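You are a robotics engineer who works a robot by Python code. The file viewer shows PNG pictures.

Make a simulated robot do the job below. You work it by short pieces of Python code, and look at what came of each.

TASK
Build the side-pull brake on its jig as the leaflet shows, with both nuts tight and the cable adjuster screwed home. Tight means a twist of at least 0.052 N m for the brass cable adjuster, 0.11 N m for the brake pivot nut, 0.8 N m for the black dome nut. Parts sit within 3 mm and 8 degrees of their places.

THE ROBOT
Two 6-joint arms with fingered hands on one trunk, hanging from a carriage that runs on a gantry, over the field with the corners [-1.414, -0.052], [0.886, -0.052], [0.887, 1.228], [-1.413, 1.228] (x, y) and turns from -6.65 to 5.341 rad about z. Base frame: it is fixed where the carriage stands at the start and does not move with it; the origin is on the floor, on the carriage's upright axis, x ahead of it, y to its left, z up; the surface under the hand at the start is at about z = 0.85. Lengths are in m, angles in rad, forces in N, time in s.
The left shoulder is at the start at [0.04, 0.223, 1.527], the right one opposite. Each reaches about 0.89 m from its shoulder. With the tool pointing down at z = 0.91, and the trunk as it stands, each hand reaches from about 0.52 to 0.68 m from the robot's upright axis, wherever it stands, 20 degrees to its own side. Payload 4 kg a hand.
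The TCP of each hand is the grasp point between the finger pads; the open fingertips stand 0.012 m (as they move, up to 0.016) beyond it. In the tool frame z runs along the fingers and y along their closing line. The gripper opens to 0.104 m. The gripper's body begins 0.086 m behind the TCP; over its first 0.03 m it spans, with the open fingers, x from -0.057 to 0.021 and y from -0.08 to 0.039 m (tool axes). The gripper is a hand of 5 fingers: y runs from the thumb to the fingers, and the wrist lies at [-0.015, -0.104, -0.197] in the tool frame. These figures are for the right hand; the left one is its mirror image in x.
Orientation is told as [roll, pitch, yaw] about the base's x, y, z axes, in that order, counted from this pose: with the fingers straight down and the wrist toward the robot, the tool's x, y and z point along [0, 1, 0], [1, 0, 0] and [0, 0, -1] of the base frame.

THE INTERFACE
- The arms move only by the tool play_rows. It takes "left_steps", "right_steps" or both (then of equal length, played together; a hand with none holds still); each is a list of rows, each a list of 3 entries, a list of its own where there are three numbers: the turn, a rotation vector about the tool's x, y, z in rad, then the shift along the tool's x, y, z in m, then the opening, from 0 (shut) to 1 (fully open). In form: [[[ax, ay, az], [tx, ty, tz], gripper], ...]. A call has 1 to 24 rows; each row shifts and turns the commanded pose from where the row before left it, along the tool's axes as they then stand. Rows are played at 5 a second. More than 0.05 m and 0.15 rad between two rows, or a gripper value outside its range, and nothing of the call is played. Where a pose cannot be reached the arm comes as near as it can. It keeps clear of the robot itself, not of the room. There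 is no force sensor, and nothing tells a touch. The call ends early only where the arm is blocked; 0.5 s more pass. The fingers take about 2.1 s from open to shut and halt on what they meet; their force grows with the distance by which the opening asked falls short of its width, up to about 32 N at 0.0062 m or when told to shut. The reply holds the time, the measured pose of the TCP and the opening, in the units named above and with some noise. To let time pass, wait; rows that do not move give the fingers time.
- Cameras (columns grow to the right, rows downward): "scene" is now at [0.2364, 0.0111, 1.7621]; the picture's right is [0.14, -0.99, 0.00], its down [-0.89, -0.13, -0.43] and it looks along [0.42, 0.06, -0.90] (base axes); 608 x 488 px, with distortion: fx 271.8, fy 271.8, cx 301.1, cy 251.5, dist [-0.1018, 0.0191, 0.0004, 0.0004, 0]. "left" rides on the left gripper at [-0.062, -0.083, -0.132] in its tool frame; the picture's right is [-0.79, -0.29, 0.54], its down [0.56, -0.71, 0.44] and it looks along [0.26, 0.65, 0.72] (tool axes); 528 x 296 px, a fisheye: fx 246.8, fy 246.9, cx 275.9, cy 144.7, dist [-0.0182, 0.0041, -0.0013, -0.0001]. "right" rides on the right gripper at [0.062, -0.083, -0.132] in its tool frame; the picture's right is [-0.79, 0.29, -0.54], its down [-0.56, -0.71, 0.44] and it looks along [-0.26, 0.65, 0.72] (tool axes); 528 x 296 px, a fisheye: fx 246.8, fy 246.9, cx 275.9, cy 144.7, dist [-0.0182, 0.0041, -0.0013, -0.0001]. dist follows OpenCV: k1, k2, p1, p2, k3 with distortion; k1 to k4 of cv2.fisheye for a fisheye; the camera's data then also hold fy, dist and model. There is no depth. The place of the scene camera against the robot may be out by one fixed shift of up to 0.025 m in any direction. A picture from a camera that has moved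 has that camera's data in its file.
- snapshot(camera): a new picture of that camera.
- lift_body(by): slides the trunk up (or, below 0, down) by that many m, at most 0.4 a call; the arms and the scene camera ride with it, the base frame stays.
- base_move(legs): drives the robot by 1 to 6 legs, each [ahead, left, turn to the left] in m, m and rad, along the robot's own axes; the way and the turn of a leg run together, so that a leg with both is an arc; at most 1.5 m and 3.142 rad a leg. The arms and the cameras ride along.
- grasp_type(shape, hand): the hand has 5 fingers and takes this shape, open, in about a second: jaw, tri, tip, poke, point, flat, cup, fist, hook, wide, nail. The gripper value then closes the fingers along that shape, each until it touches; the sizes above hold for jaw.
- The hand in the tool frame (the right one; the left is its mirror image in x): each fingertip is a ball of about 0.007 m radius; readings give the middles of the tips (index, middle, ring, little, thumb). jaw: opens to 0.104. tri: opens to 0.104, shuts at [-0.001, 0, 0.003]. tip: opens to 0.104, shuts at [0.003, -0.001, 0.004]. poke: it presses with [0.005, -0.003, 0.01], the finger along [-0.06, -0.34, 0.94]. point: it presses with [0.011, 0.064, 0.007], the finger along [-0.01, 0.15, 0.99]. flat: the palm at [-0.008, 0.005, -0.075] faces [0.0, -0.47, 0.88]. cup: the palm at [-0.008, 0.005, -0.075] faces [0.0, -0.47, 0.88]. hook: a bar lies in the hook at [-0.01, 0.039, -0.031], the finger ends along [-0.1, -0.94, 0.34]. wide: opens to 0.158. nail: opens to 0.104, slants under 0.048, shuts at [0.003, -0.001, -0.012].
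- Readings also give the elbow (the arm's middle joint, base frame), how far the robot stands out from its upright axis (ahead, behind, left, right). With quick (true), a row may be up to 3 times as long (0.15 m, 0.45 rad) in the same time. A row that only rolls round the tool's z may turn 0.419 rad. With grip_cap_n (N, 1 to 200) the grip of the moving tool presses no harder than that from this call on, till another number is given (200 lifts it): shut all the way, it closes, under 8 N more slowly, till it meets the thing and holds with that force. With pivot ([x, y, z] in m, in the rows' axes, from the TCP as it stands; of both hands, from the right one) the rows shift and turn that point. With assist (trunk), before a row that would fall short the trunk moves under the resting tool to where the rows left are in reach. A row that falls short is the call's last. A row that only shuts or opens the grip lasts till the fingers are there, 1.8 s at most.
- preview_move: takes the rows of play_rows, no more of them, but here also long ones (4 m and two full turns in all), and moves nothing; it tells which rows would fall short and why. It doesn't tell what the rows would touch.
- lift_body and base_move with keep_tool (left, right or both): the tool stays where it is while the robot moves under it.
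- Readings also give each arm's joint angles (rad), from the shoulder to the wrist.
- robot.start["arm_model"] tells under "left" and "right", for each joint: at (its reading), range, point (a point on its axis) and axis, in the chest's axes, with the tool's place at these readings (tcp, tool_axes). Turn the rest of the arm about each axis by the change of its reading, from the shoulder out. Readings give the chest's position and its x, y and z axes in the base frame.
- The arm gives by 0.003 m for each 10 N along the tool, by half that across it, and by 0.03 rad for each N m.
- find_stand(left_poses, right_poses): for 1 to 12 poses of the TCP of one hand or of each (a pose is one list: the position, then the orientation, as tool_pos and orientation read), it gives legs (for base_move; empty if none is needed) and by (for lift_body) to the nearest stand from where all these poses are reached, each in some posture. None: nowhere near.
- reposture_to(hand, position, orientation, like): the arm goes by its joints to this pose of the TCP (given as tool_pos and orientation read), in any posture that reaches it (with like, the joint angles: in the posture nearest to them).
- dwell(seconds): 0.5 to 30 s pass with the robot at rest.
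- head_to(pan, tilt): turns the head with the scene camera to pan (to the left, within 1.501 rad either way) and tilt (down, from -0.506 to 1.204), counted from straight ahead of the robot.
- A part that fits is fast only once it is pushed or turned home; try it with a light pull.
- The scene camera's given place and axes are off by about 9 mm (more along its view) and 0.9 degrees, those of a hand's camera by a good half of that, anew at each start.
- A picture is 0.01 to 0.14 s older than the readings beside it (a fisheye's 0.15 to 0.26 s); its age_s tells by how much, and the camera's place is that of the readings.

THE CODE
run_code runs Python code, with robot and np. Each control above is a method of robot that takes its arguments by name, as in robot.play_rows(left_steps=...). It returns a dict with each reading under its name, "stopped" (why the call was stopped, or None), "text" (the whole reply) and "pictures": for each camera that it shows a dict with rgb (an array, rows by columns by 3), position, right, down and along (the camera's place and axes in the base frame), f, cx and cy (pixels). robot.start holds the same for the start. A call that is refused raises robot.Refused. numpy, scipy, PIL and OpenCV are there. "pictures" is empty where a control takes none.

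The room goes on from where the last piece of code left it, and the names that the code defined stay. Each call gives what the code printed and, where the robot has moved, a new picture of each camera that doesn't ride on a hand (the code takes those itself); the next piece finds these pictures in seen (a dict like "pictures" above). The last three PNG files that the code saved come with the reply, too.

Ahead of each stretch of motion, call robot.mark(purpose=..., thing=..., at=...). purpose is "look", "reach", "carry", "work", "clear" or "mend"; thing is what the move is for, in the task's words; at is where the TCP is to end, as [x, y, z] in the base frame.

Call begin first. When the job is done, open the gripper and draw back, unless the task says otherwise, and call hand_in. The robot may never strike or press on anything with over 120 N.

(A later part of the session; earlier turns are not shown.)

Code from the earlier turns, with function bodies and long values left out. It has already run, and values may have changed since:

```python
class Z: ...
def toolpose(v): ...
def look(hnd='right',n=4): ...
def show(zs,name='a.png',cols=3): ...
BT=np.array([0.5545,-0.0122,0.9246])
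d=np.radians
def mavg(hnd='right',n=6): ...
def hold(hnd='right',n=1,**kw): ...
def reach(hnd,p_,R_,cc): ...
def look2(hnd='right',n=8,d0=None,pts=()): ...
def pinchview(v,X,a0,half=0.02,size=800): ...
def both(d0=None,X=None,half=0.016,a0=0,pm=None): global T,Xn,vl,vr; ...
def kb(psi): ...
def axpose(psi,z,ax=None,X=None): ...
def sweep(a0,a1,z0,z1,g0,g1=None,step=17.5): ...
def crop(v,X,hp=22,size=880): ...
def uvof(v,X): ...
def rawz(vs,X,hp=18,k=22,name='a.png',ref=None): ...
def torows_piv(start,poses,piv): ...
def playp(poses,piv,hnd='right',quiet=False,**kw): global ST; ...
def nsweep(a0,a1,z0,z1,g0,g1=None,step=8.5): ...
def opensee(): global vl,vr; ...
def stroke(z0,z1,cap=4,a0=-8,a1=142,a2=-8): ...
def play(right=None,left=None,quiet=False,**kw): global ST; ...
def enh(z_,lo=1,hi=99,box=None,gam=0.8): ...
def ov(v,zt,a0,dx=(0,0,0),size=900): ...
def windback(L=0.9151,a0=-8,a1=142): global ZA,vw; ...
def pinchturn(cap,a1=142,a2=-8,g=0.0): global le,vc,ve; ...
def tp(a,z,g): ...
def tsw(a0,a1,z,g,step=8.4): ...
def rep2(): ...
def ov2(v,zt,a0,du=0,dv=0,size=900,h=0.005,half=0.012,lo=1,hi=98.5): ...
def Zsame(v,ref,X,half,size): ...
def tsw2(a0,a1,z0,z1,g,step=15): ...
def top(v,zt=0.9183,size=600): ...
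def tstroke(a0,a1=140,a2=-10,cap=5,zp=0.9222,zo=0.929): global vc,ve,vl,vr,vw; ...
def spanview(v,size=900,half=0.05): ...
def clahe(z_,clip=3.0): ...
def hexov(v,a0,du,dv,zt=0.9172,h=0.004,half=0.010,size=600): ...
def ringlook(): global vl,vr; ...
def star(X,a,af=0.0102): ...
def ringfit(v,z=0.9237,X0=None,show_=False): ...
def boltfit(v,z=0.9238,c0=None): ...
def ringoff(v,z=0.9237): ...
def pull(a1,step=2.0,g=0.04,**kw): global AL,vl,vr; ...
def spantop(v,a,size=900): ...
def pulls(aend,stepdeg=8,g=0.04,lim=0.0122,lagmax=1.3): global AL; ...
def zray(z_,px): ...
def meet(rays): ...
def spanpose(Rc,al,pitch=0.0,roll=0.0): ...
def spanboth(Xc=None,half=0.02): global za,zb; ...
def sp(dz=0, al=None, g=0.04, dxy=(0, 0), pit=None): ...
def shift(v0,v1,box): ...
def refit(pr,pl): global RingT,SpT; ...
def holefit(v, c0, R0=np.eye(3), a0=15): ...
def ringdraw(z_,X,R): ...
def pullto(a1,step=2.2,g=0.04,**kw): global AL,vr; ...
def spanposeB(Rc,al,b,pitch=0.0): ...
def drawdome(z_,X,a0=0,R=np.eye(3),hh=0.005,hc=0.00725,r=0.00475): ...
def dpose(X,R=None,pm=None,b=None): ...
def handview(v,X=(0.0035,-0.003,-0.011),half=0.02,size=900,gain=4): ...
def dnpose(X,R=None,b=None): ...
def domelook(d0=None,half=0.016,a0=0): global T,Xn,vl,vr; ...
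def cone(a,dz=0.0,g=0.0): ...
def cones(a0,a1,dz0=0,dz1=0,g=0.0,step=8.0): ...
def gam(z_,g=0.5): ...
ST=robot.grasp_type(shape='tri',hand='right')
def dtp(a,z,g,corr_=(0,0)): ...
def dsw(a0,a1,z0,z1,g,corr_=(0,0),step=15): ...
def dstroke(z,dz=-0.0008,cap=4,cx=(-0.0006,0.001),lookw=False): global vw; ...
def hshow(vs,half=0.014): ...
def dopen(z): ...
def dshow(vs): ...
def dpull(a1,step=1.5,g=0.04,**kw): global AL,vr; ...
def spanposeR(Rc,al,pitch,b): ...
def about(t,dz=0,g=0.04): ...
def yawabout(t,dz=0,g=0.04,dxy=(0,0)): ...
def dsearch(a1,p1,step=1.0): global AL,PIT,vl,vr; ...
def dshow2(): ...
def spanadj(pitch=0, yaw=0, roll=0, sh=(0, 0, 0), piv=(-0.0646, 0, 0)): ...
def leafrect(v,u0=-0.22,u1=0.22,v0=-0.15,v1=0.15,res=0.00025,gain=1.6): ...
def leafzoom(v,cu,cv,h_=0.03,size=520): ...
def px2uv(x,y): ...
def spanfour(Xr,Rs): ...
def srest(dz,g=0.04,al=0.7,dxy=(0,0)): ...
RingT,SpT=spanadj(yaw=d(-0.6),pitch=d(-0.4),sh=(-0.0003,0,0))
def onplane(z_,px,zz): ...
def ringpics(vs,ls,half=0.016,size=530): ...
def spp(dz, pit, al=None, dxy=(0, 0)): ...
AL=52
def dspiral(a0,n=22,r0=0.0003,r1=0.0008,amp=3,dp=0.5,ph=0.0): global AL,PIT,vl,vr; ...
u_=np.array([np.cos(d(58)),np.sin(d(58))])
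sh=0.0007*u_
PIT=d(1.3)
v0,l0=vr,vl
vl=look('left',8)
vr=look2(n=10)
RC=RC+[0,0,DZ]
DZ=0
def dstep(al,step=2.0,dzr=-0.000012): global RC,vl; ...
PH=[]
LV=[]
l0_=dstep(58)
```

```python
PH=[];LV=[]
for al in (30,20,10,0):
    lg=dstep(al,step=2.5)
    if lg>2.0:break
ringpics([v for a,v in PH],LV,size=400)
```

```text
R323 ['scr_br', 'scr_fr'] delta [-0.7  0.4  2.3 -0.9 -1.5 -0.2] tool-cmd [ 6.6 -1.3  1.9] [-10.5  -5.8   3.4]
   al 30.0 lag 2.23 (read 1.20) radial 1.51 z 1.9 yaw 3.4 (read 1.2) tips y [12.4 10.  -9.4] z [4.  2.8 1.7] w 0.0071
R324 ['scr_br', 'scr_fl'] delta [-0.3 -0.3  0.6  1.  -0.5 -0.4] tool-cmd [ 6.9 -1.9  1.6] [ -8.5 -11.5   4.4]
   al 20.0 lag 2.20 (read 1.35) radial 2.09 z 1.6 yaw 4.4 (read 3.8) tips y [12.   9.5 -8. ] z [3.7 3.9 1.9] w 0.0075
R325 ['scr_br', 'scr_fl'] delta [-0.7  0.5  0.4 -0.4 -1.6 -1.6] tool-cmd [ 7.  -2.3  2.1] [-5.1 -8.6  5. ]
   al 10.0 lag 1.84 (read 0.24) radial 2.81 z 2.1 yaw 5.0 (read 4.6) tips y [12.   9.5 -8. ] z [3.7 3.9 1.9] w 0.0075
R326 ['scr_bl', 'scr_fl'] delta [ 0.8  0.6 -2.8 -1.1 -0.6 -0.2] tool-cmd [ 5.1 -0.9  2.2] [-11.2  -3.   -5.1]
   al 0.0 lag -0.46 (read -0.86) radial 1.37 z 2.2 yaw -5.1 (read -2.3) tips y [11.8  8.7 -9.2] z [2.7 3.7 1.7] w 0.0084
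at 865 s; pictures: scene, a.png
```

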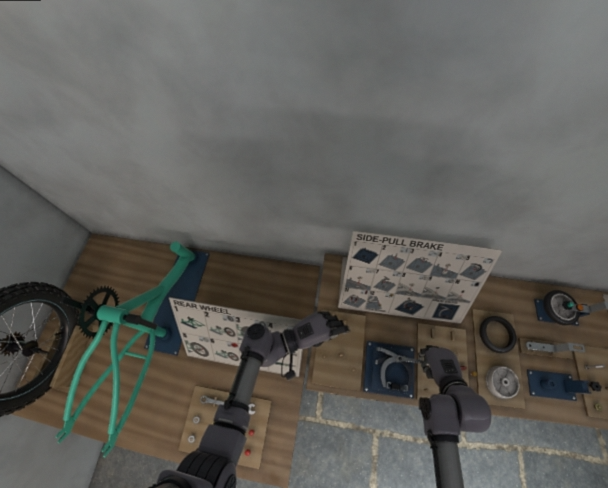

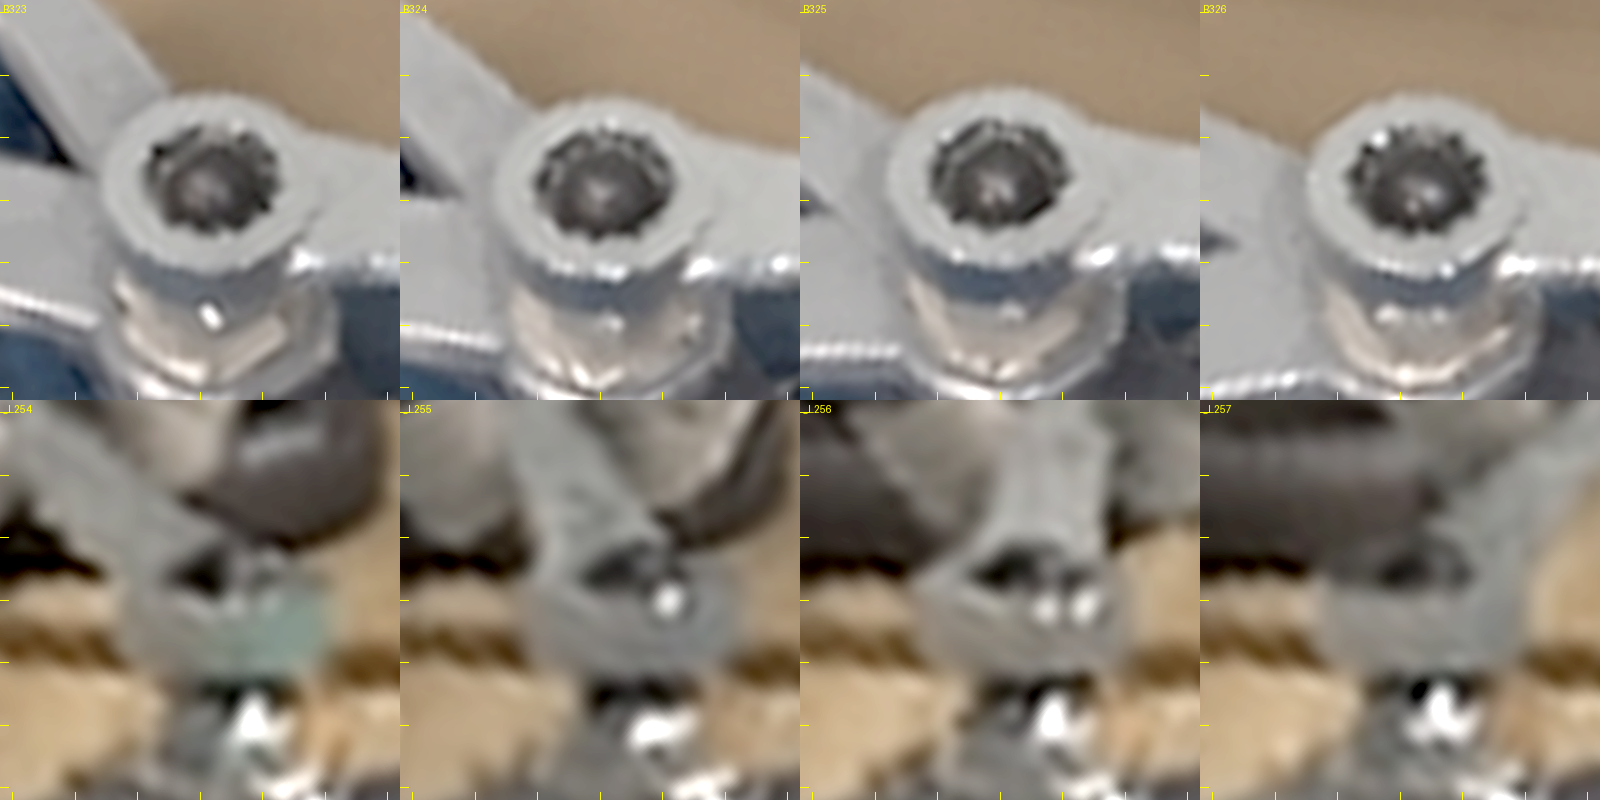

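```python
robot.mark(purpose='clear',thing='black dome nut',at=[float(x) for x in sp(0.03)[0]])
play(right=[sp(z) for z in (0.001,0.002,0.003,0.004,0.0045,0.0045,0.0045)],quiet=True)
v0,l0=vr,vl;vl=look('left',8);vr=look2(n=10);ringpics([v0,vr],[l0,vl],size=700)
print(ST['right_fingertips'],ST['right_width'],np.degrees(PIT),mavg(n=8))
```

```text
R327 ['scr_br', 'scr_fl'] delta [-0.   0.1  0.5  0.  -0.5 -1.7] tool-cmd [ 6.3 -0.8  1.3] [-11.9  -1.4  -0.9]
[[0.0058, 0.0118, 0.0027], [-0.0097, 0.0083, 0.0029], [-0.0271, -0.0043, -0.0654], [-0.0431, -0.0073, -0.0703], [0.0001, -0.0106, 0.0019]] 0.0084 1.3 (array([ 6.2437, -0.3066,  2.9589]), array([-11.8895,  -1.4802,  -1.4572]))
at 866 s; pictures: scene, a.png
```

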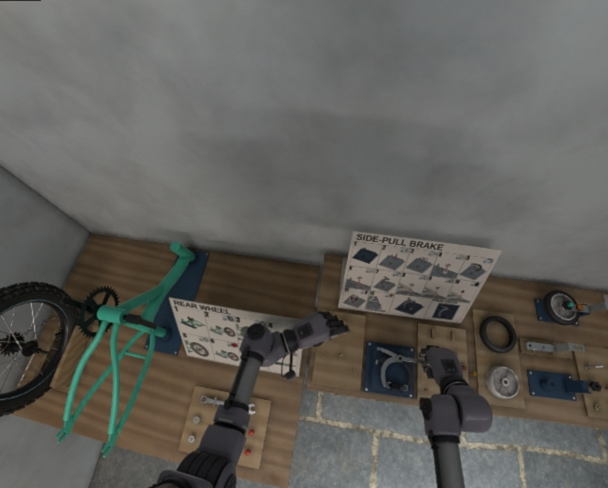

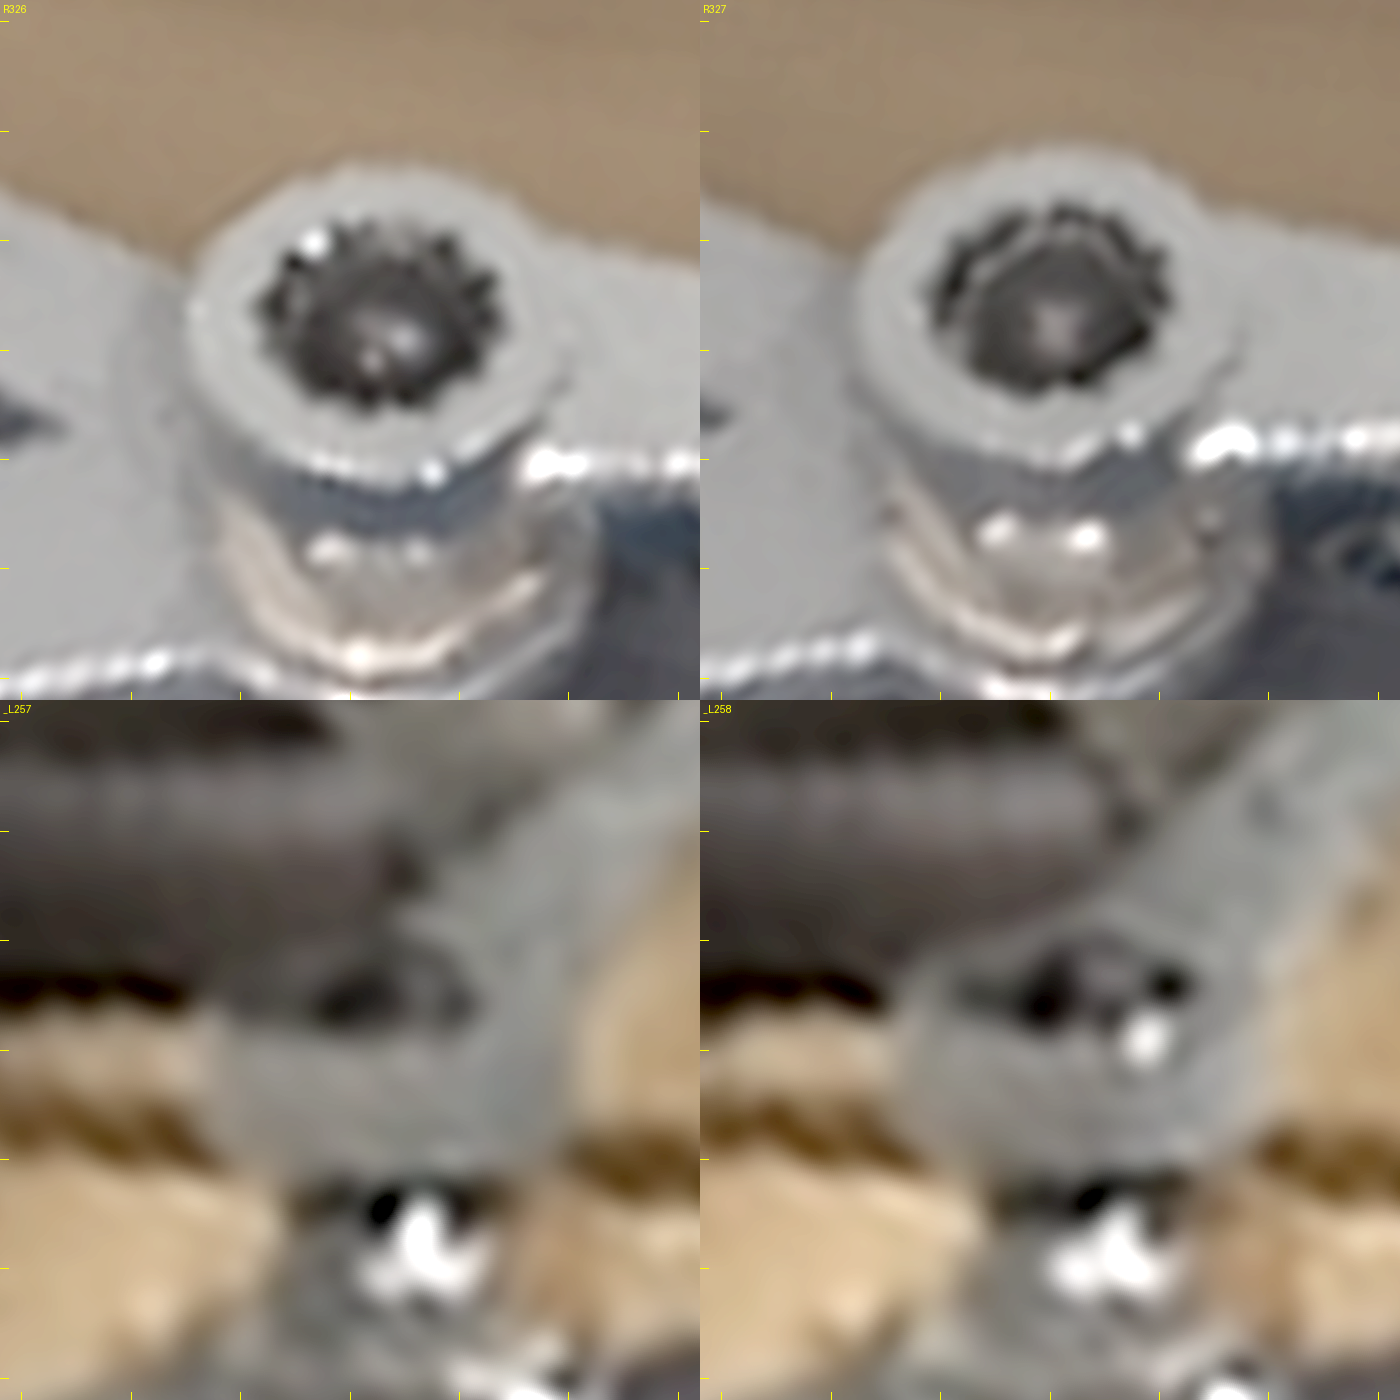

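```python
robot.mark(purpose='mend',thing='spanner',at=[float(x) for x in sp(0.004,-6)[0]])
RC=RC+[-0.0005,-0.0008,0]
play(right=[sp(z,al) for z,al in ((0.003,-0.5),(0.0015,-1),(0.0005,-2),(0.0005,-3.5),(0.0005,-5),(0.0005,-6.5),(0.0005,-7),(0.0005,-7))],quiet=True);AL=-7;DZ=0.0005
v0,l0=vr,vl;vl=look('left',8);vr=look2(n=10);ringpics([v0,vr],[l0,vl],size=700)
print(ST['right_fingertips'],ST['right_width'],np.degrees(PIT),mavg(n=8))
```

```text
R328 ['scr_bl', 'scr_fl'] delta [ 0.1  0.9 -0.6 -1.6 -0.5 -1. ] tool-cmd [ 4.5 -0.2  1.7] [-5.6 -5.4 -0.1]
[[0.0058, 0.0118, 0.0027], [-0.0107, 0.0091, 0.0038], [-0.0271, -0.0043, -0.0654], [-0.0431, -0.0073, -0.0703], [0.0002, -0.0101, 0.0024]] 0.0081 1.3 (array([6.3538, 0.2503, 2.7367]), array([-5.7054, -6.2951,  0.5074]))
at 868 s; pictures: scene, a.png
```

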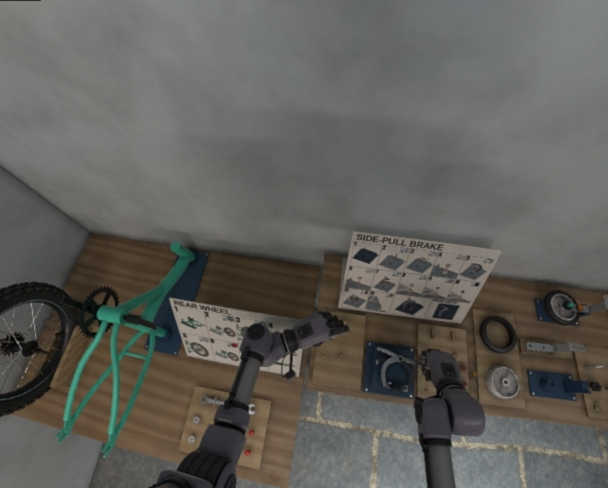

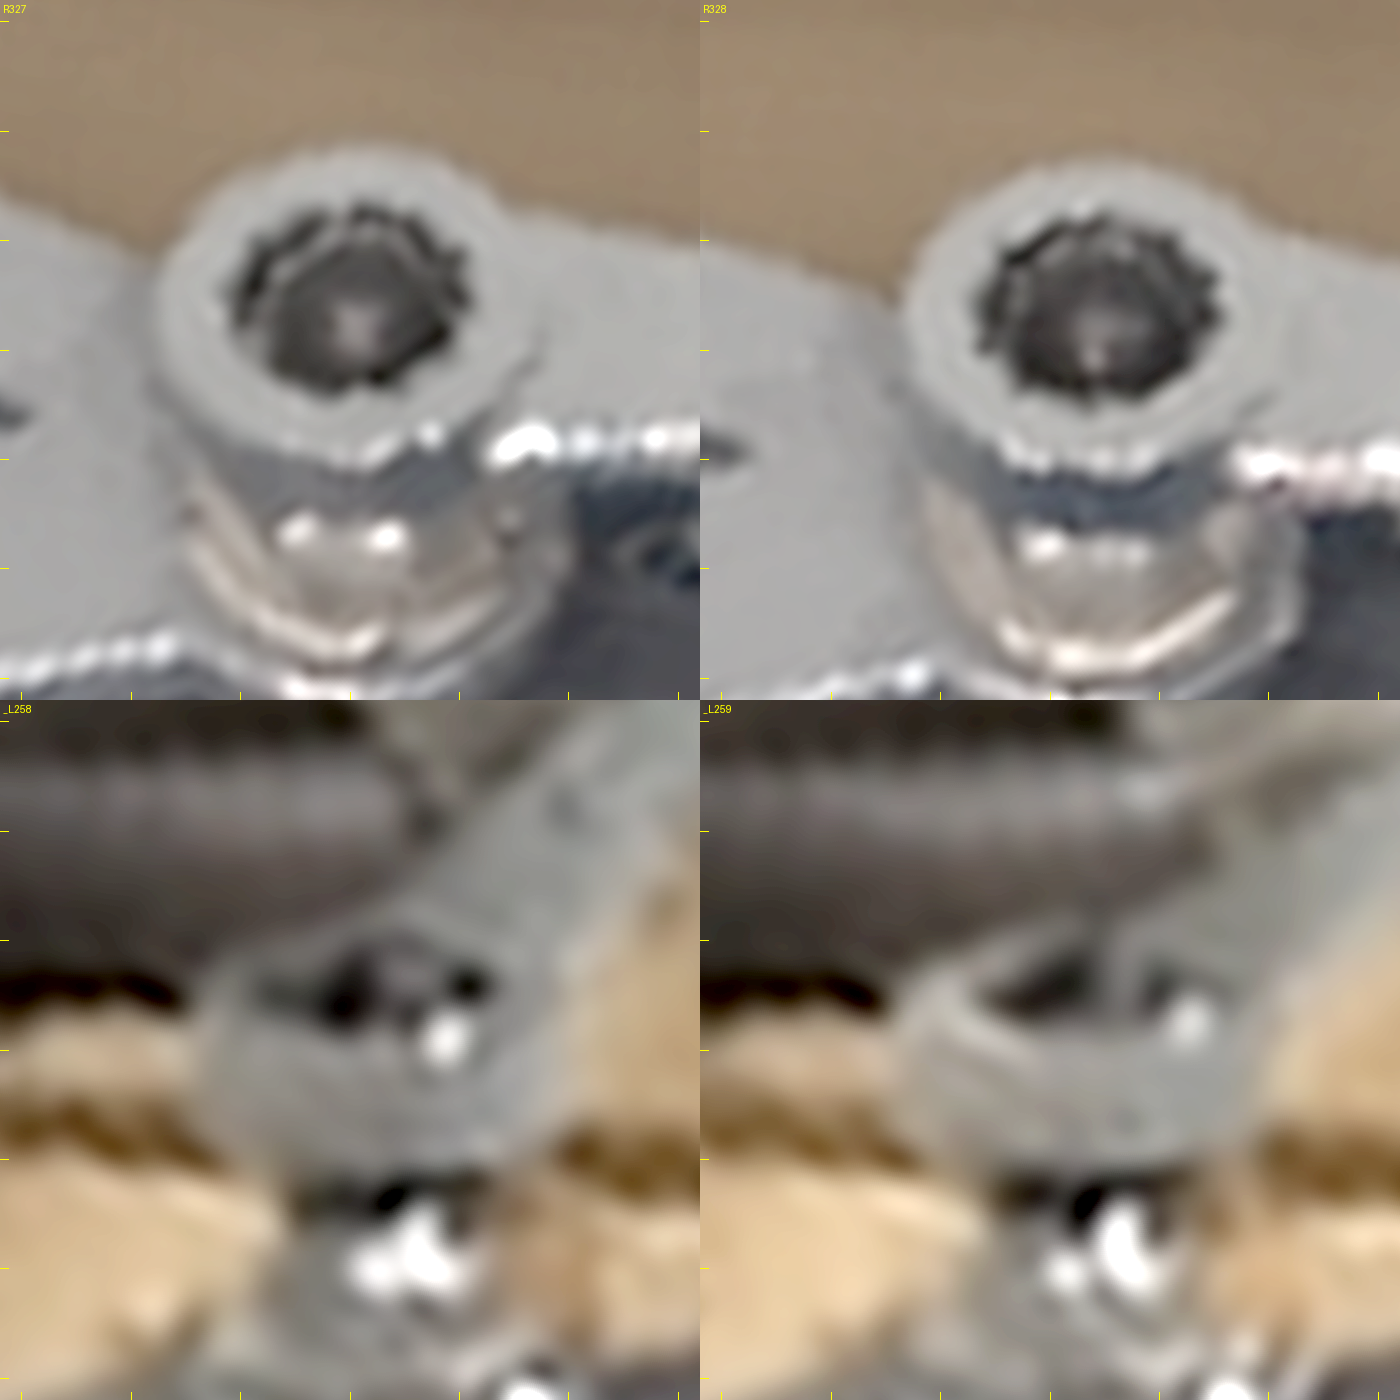

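```python
pp,RR=toolpose(vr);print((pp+RR@RingT).round(4),RC)
Xc=np.array([BT[0]+0.005,0.025,0.9])
show([gam(Zsame(v,'L140',Xc,0.06,780),0.7) for v in ('L235',vl)]+[gam(Z(v,[BT[0],0.01,0.9],0.06,'top',780),0.7) for v in ('R281',vr)],cols=2)
```

```text
[ 0.5514 -0.0111  0.9262] [ 0.5505 -0.0125  0.9231]
at 868 s; pictures: a.png
```

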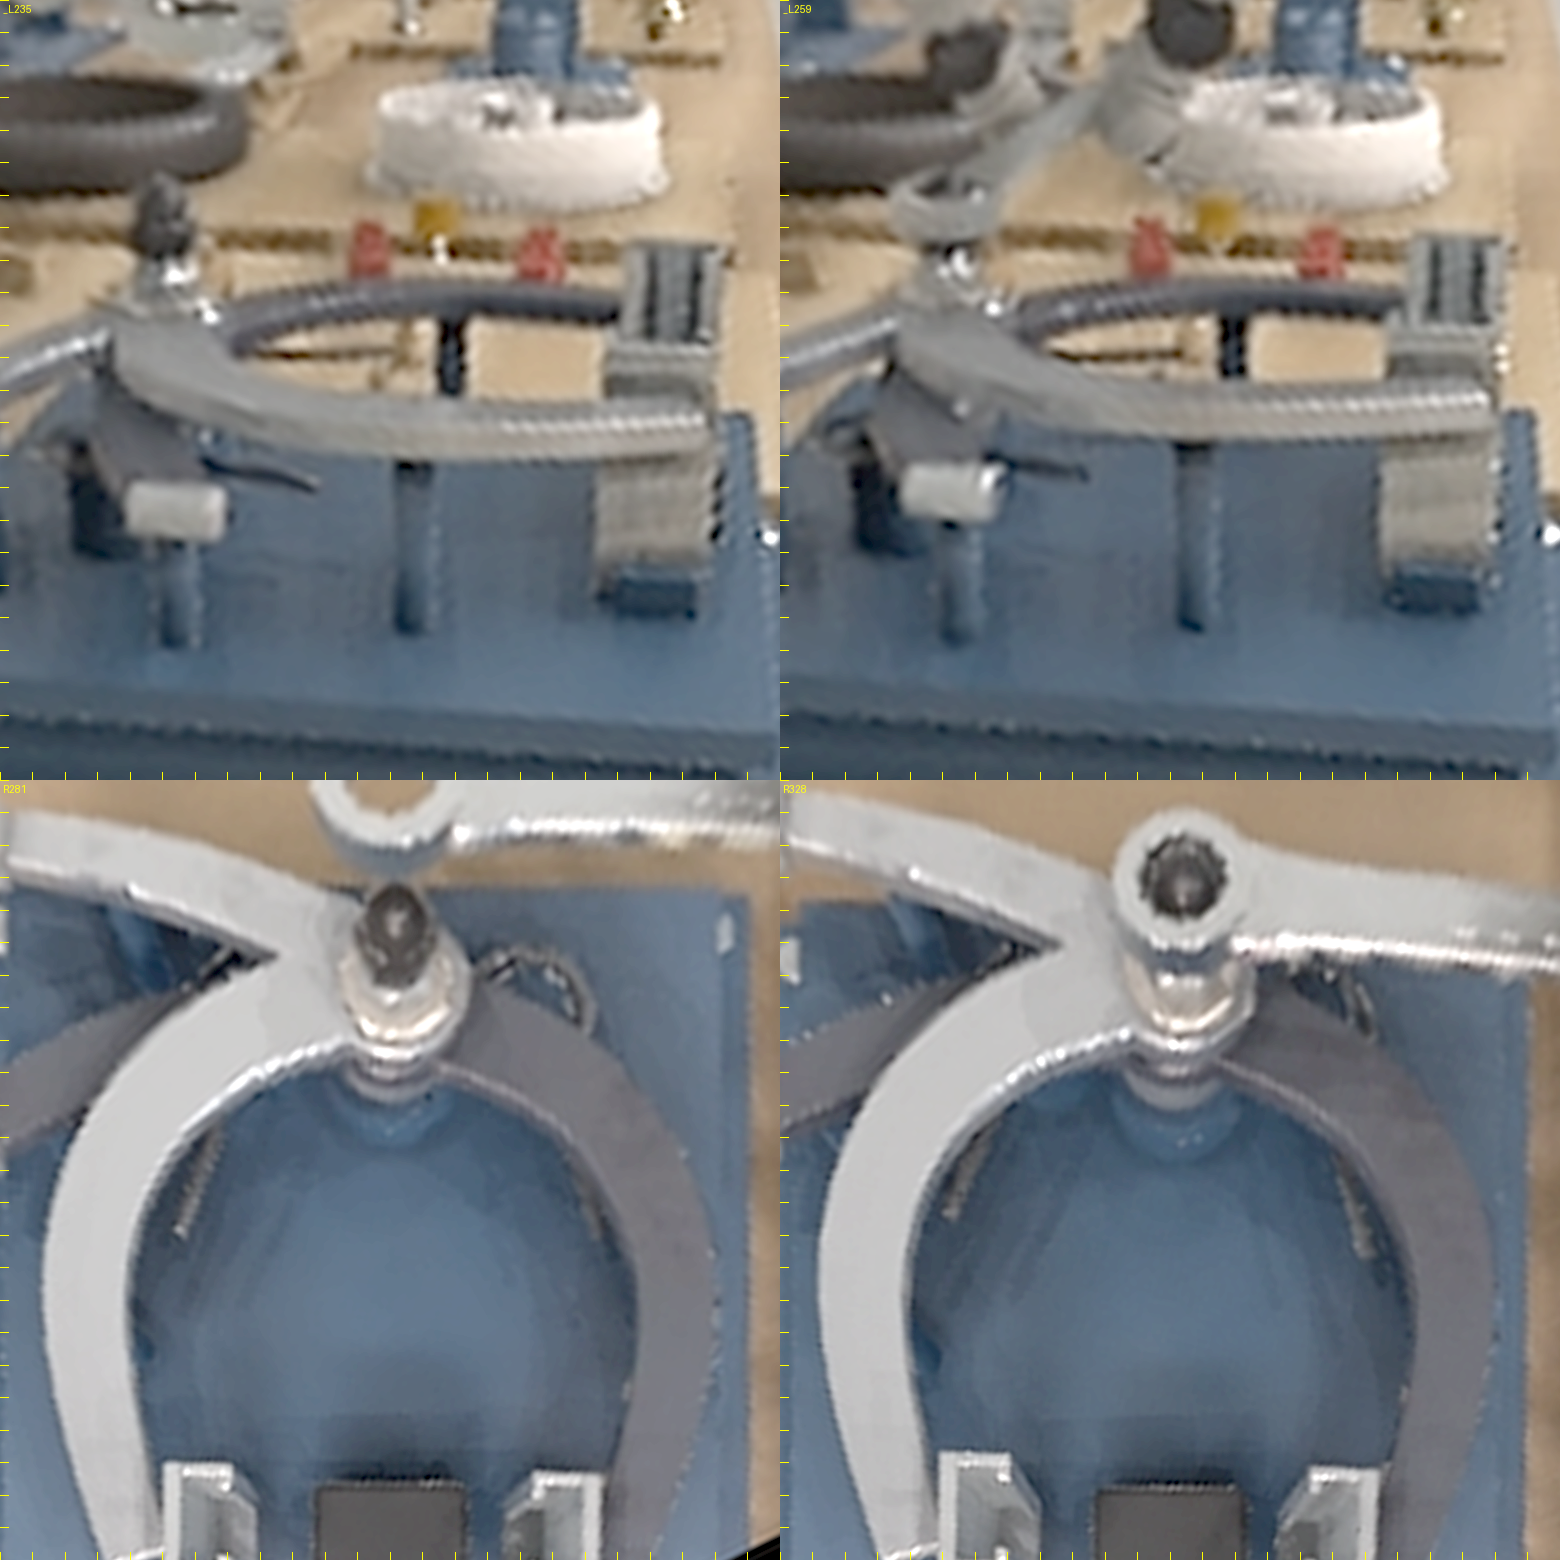

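```python
sh=np.array([0.0022,-0.0014])
play(right=[sp(DZ,dxy=sh*f) for f in (0.33,0.66,1,1,1)],quiet=True);RC=RC+np.r_[sh,0]
v0,l0=vr,vl;vl=look('left',8);vr=look2(n=10);ringpics([v0,vr],[l0,vl],size=700)
print(ST['right_fingertips'],ST['right_width'],np.degrees(PIT),mavg(n=8))
```

```text
R329 ['scr_bl', 'scr_fl'] delta [ 0.4  0.9 -1.8 -1.4 -0.8 -1. ] tool-cmd [ 3.5 -0.   1.2] [-4.4 -4.  -1.4]
[[0.0058, 0.0118, 0.0027], [-0.0107, 0.0091, 0.0038], [-0.0271, -0.0043, -0.0654], [-0.0431, -0.0073, -0.0703], [0.0002, -0.0101, 0.0024]] 0.0081 1.3 (array([5.2566, 0.5734, 2.2516]), array([-4.7827, -4.8051,  0.4094]))
at 869 s; pictures: scene, a.png
```

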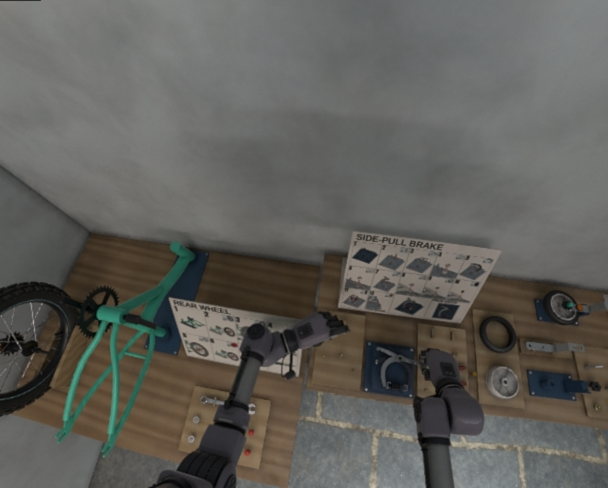

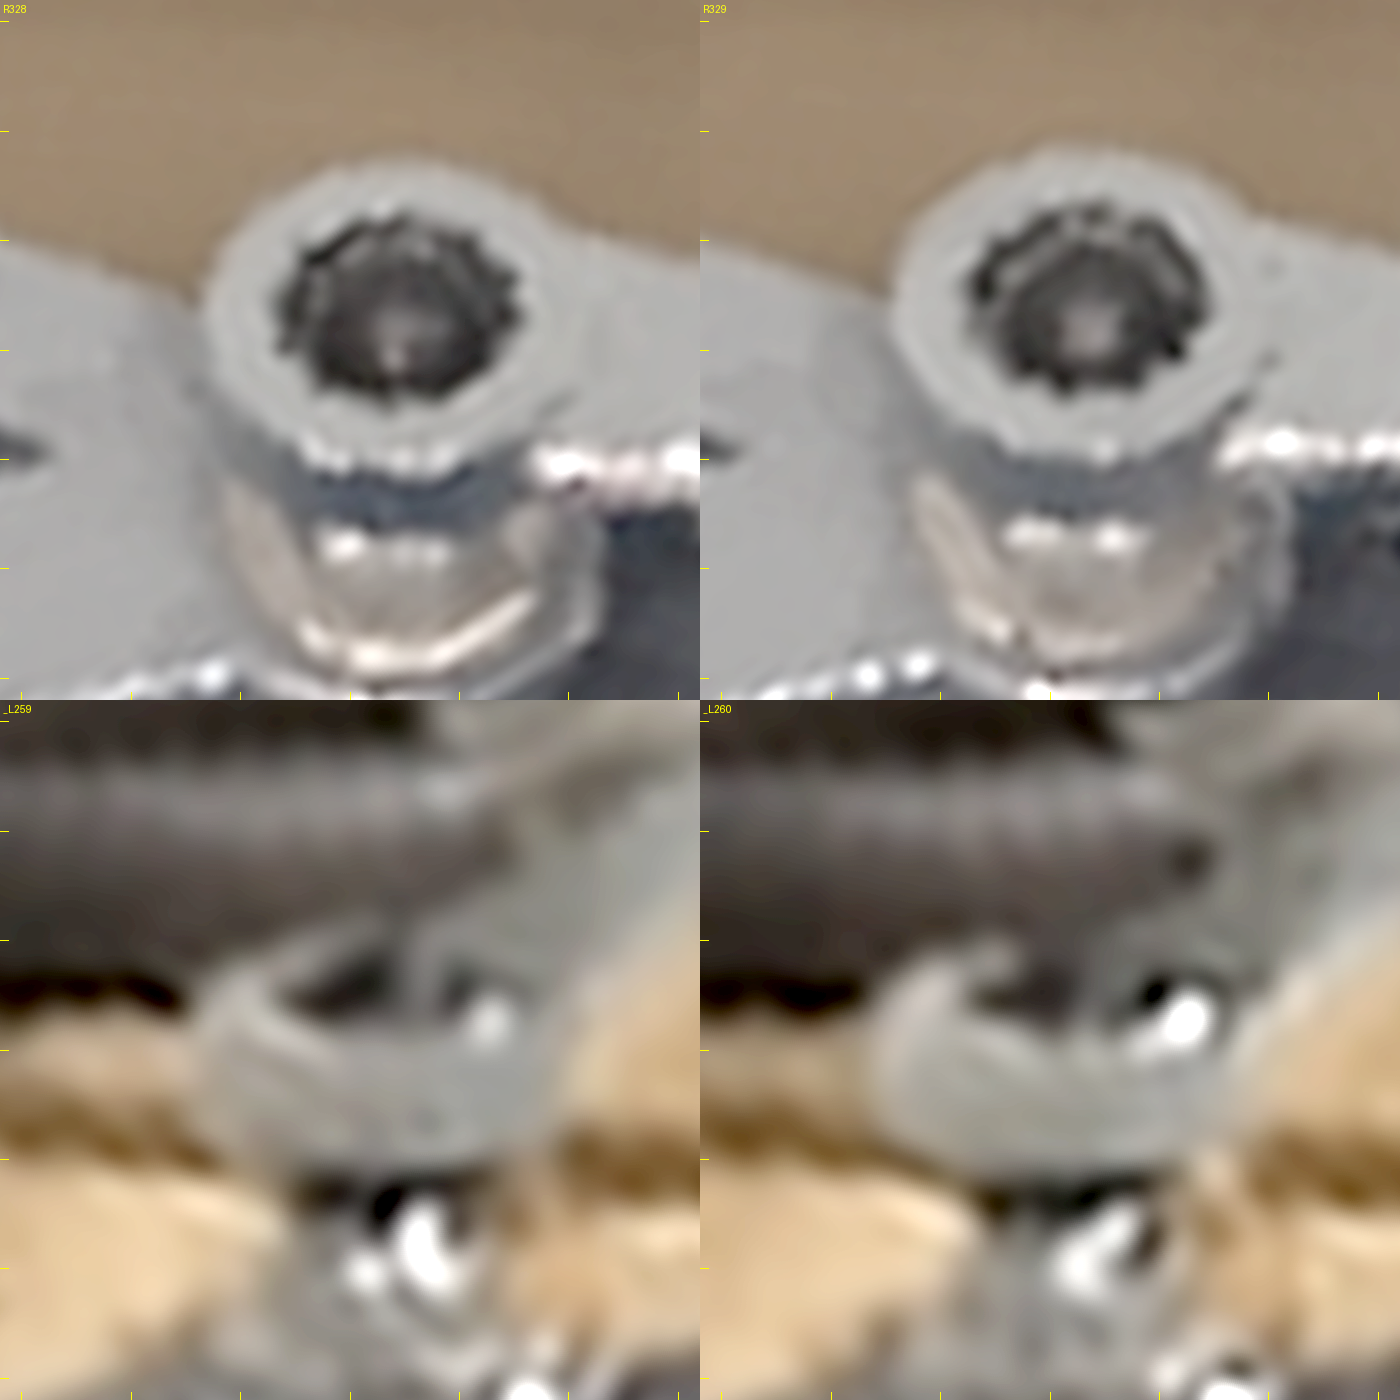

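```python
Xc=np.array([BT[0]+0.005,0.025,0.9])
def brakeside(ls,half=0.06,size=780):show([gam(Zsame(v,'L140',Xc,half,size),0.7) for v in ls],cols=2)
brakeside(('L235','L250','L256',vl))
```

```text
at 869 s; pictures: a.png
```

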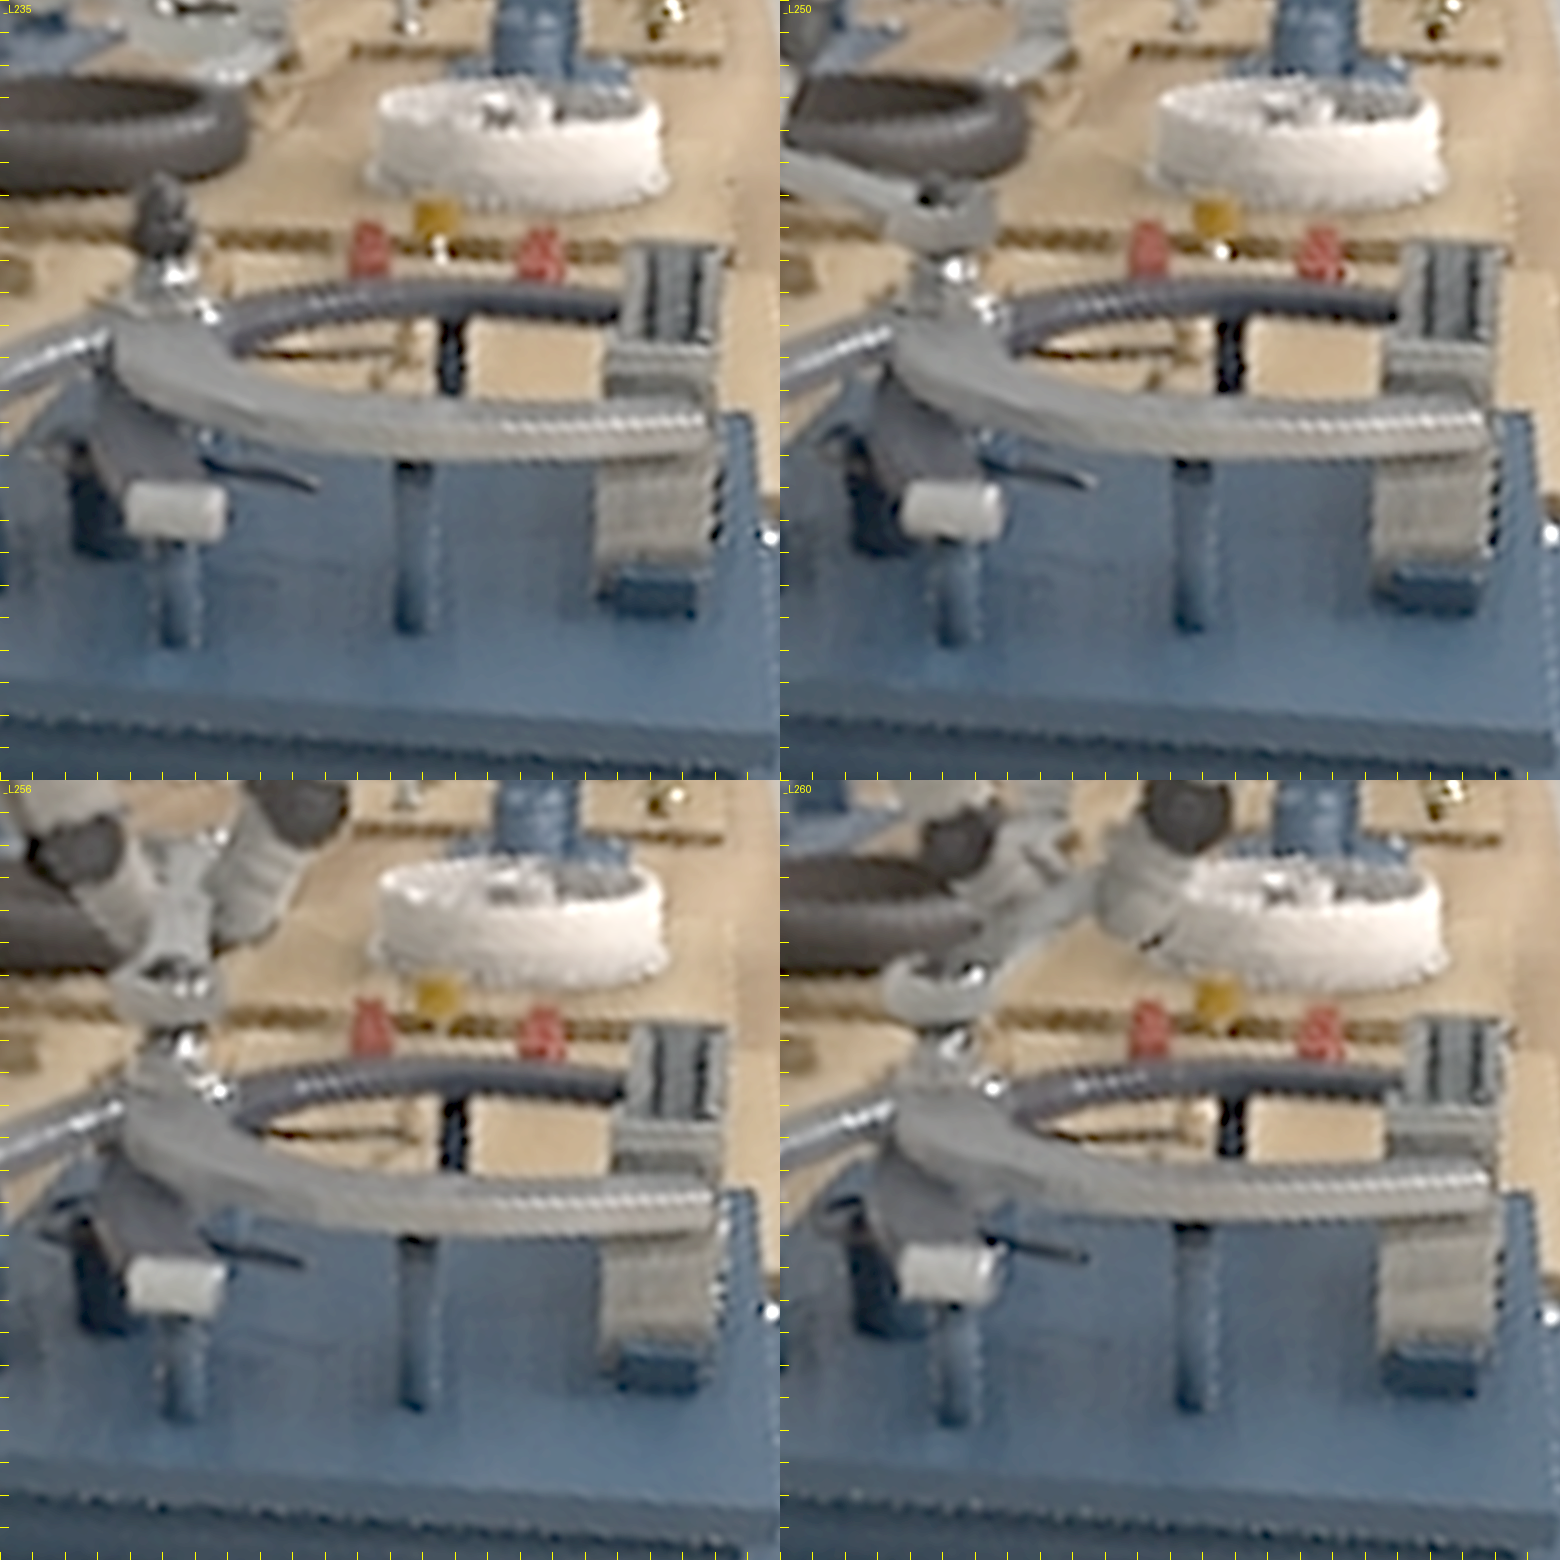

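```python
sh=np.array([0.0018,0.0])
play(right=[sp(DZ,dxy=sh*f) for f in (0.33,0.66,1,1,1)],quiet=True);RC=RC+np.r_[sh,0]
v0,l0=vr,vl;vl=look('left',8);vr=look2(n=10)
show([gam(Z(vr,BT+[0,0,0.002],0.016,'side',780),0.7),enh(Zsame(vl,'L140',BT+[0,0,0.002],0.016,780),0.5,99.5)]+[gam(Zsame(v,'L140',Xc,0.06,780),0.7) for v in ('L250',vl)],cols=2)
print(ST['right_fingertips'],ST['right_width'],np.degrees(PIT),mavg(n=8))
```

```text
R330 ['scr_bl', 'scr_fl'] delta [ 0.3  0.6 -1.5 -1.  -0.6 -0.7] tool-cmd [ 3.2 -0.6  1.2] [-1.6 -4.8 -2. ]
[[0.0058, 0.0118, 0.0027], [-0.0099, 0.0095, 0.003], [-0.0271, -0.0043, -0.0654], [-0.0431, -0.0073, -0.0703], [-0.0006, -0.01, 0.0029]] 0.0084 1.3 (array([ 4.3544, -0.1022,  1.8563]), array([-1.9066, -5.4298, -0.5207]))
at 870 s; pictures: scene, a.png
```

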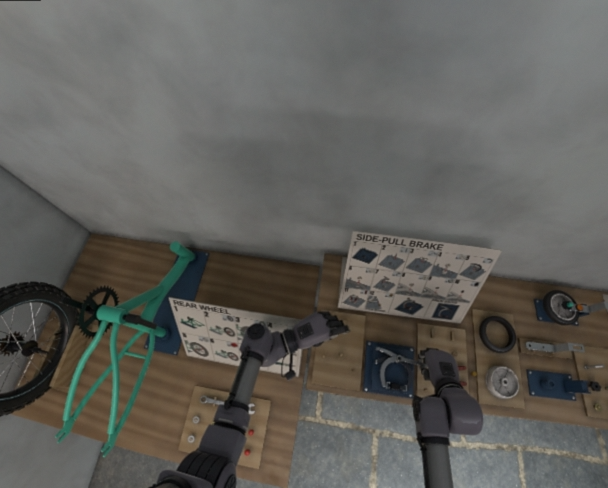

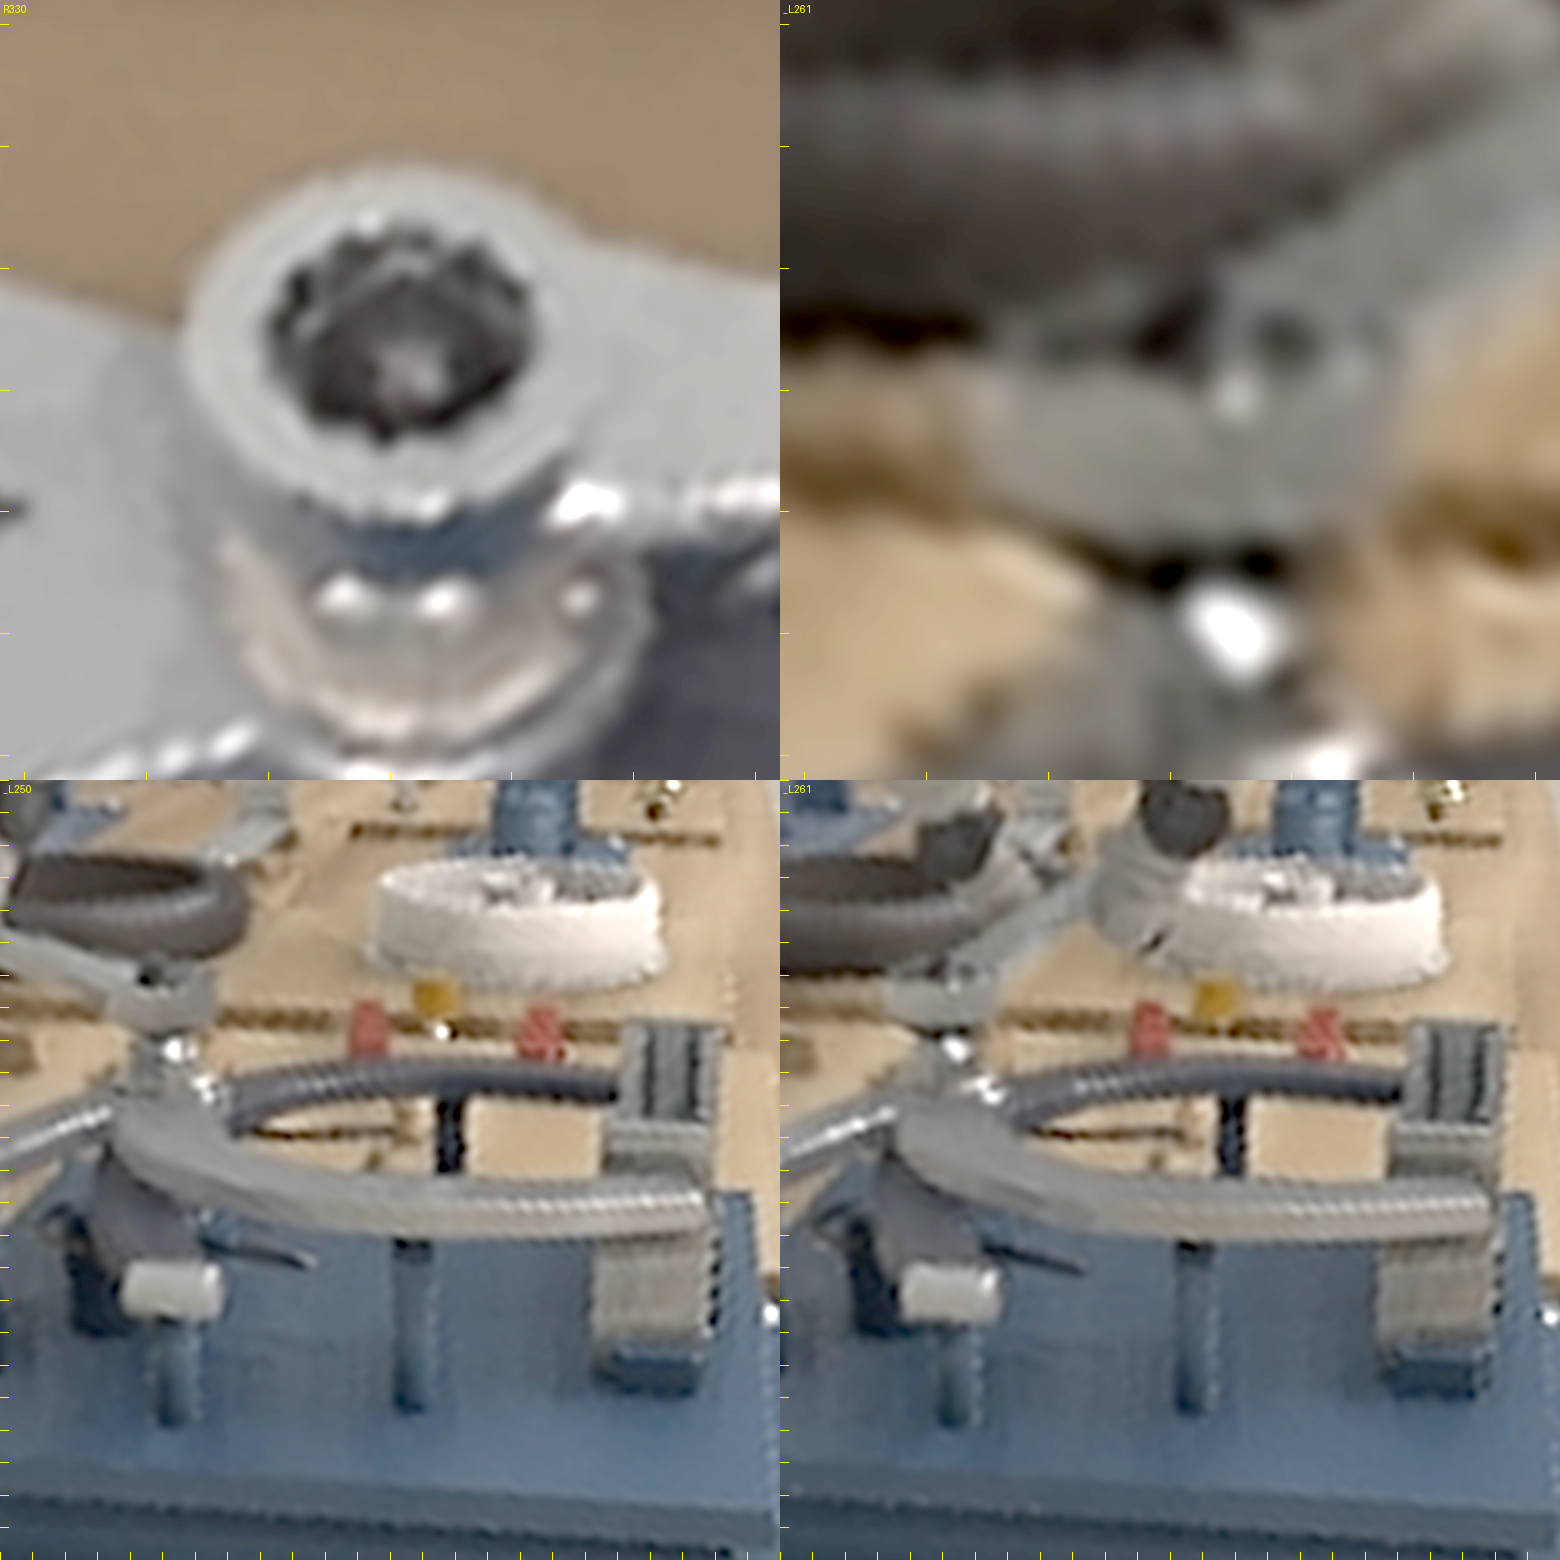

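```python
robot.mark(purpose='work',thing='black dome nut',at=[float(x) for x in sp(0,-20)[0]])
RC=RC+[0,0,DZ];DZ=0
PH=[];LV=[];l0_=dstep(-7,dzr=0)
for al in (-11,-15,-19):
    lg=dstep(al,step=1.5,dzr=-0.00003)
    if lg-l0_>2.0:break
ringpics([v for a,v in PH],LV,size=400)
```

```text
R331 ['scr_bl', 'scr_fl'] delta [ 0.3  0.6 -1.5 -1.  -0.6 -0.7] tool-cmd [ 3.2 -0.6  1.2] [-1.6 -4.8 -2. ]
   al -7.0 lag -0.98 (read -1.60) radial -0.53 z 1.2 yaw -2.0 (read -0.5) tips y [ 11.8   9.5 -10. ] z [2.7 3.  2.9] w 0.0084
R332 ['scr_bl', 'scr_fl'] delta [-0.1  0.4  0.4 -0.9  0.2 -0.1] tool-cmd [3.3 0.  1.3] [-3.1 -5.   3.8]
   al -11.0 lag -1.74 (read -1.78) radial -0.54 z 1.3 yaw 3.8 (read 3.4) tips y [11.8  9.5 -8.4] z [2.7 3.  2. ] w 0.0084
R333 ['scr_bl', 'scr_fl'] delta [-0.2  0.4 -0.4 -0.8 -0.7 -0.4] tool-cmd [ 3.4 -0.8  1.7] [-3.6 -3.9  0.5]
   al -15.0 lag -1.07 (read -1.99) radial 0.03 z 1.7 yaw 0.5 (read 0.9) tips y [11.8  9.5 -8.4] z [2.7 3.  2. ] w 0.0084
R334 ['scr_bl', 'scr_fl'] delta [-0.3  0.9  0.5 -1.7 -0.8 -1.2] tool-cmd [2.9 0.3 1.4] [-5.2 -3.   2.3]
   al -19.0 lag -2.15 (read -3.54) radial -0.64 z 1.4 yaw 2.3 (read 1.8) tips y [11.8  9.  -8.4] z [2.7 4.1 2. ] w 0.0069
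at 874 s; pictures: scene, a.png
```

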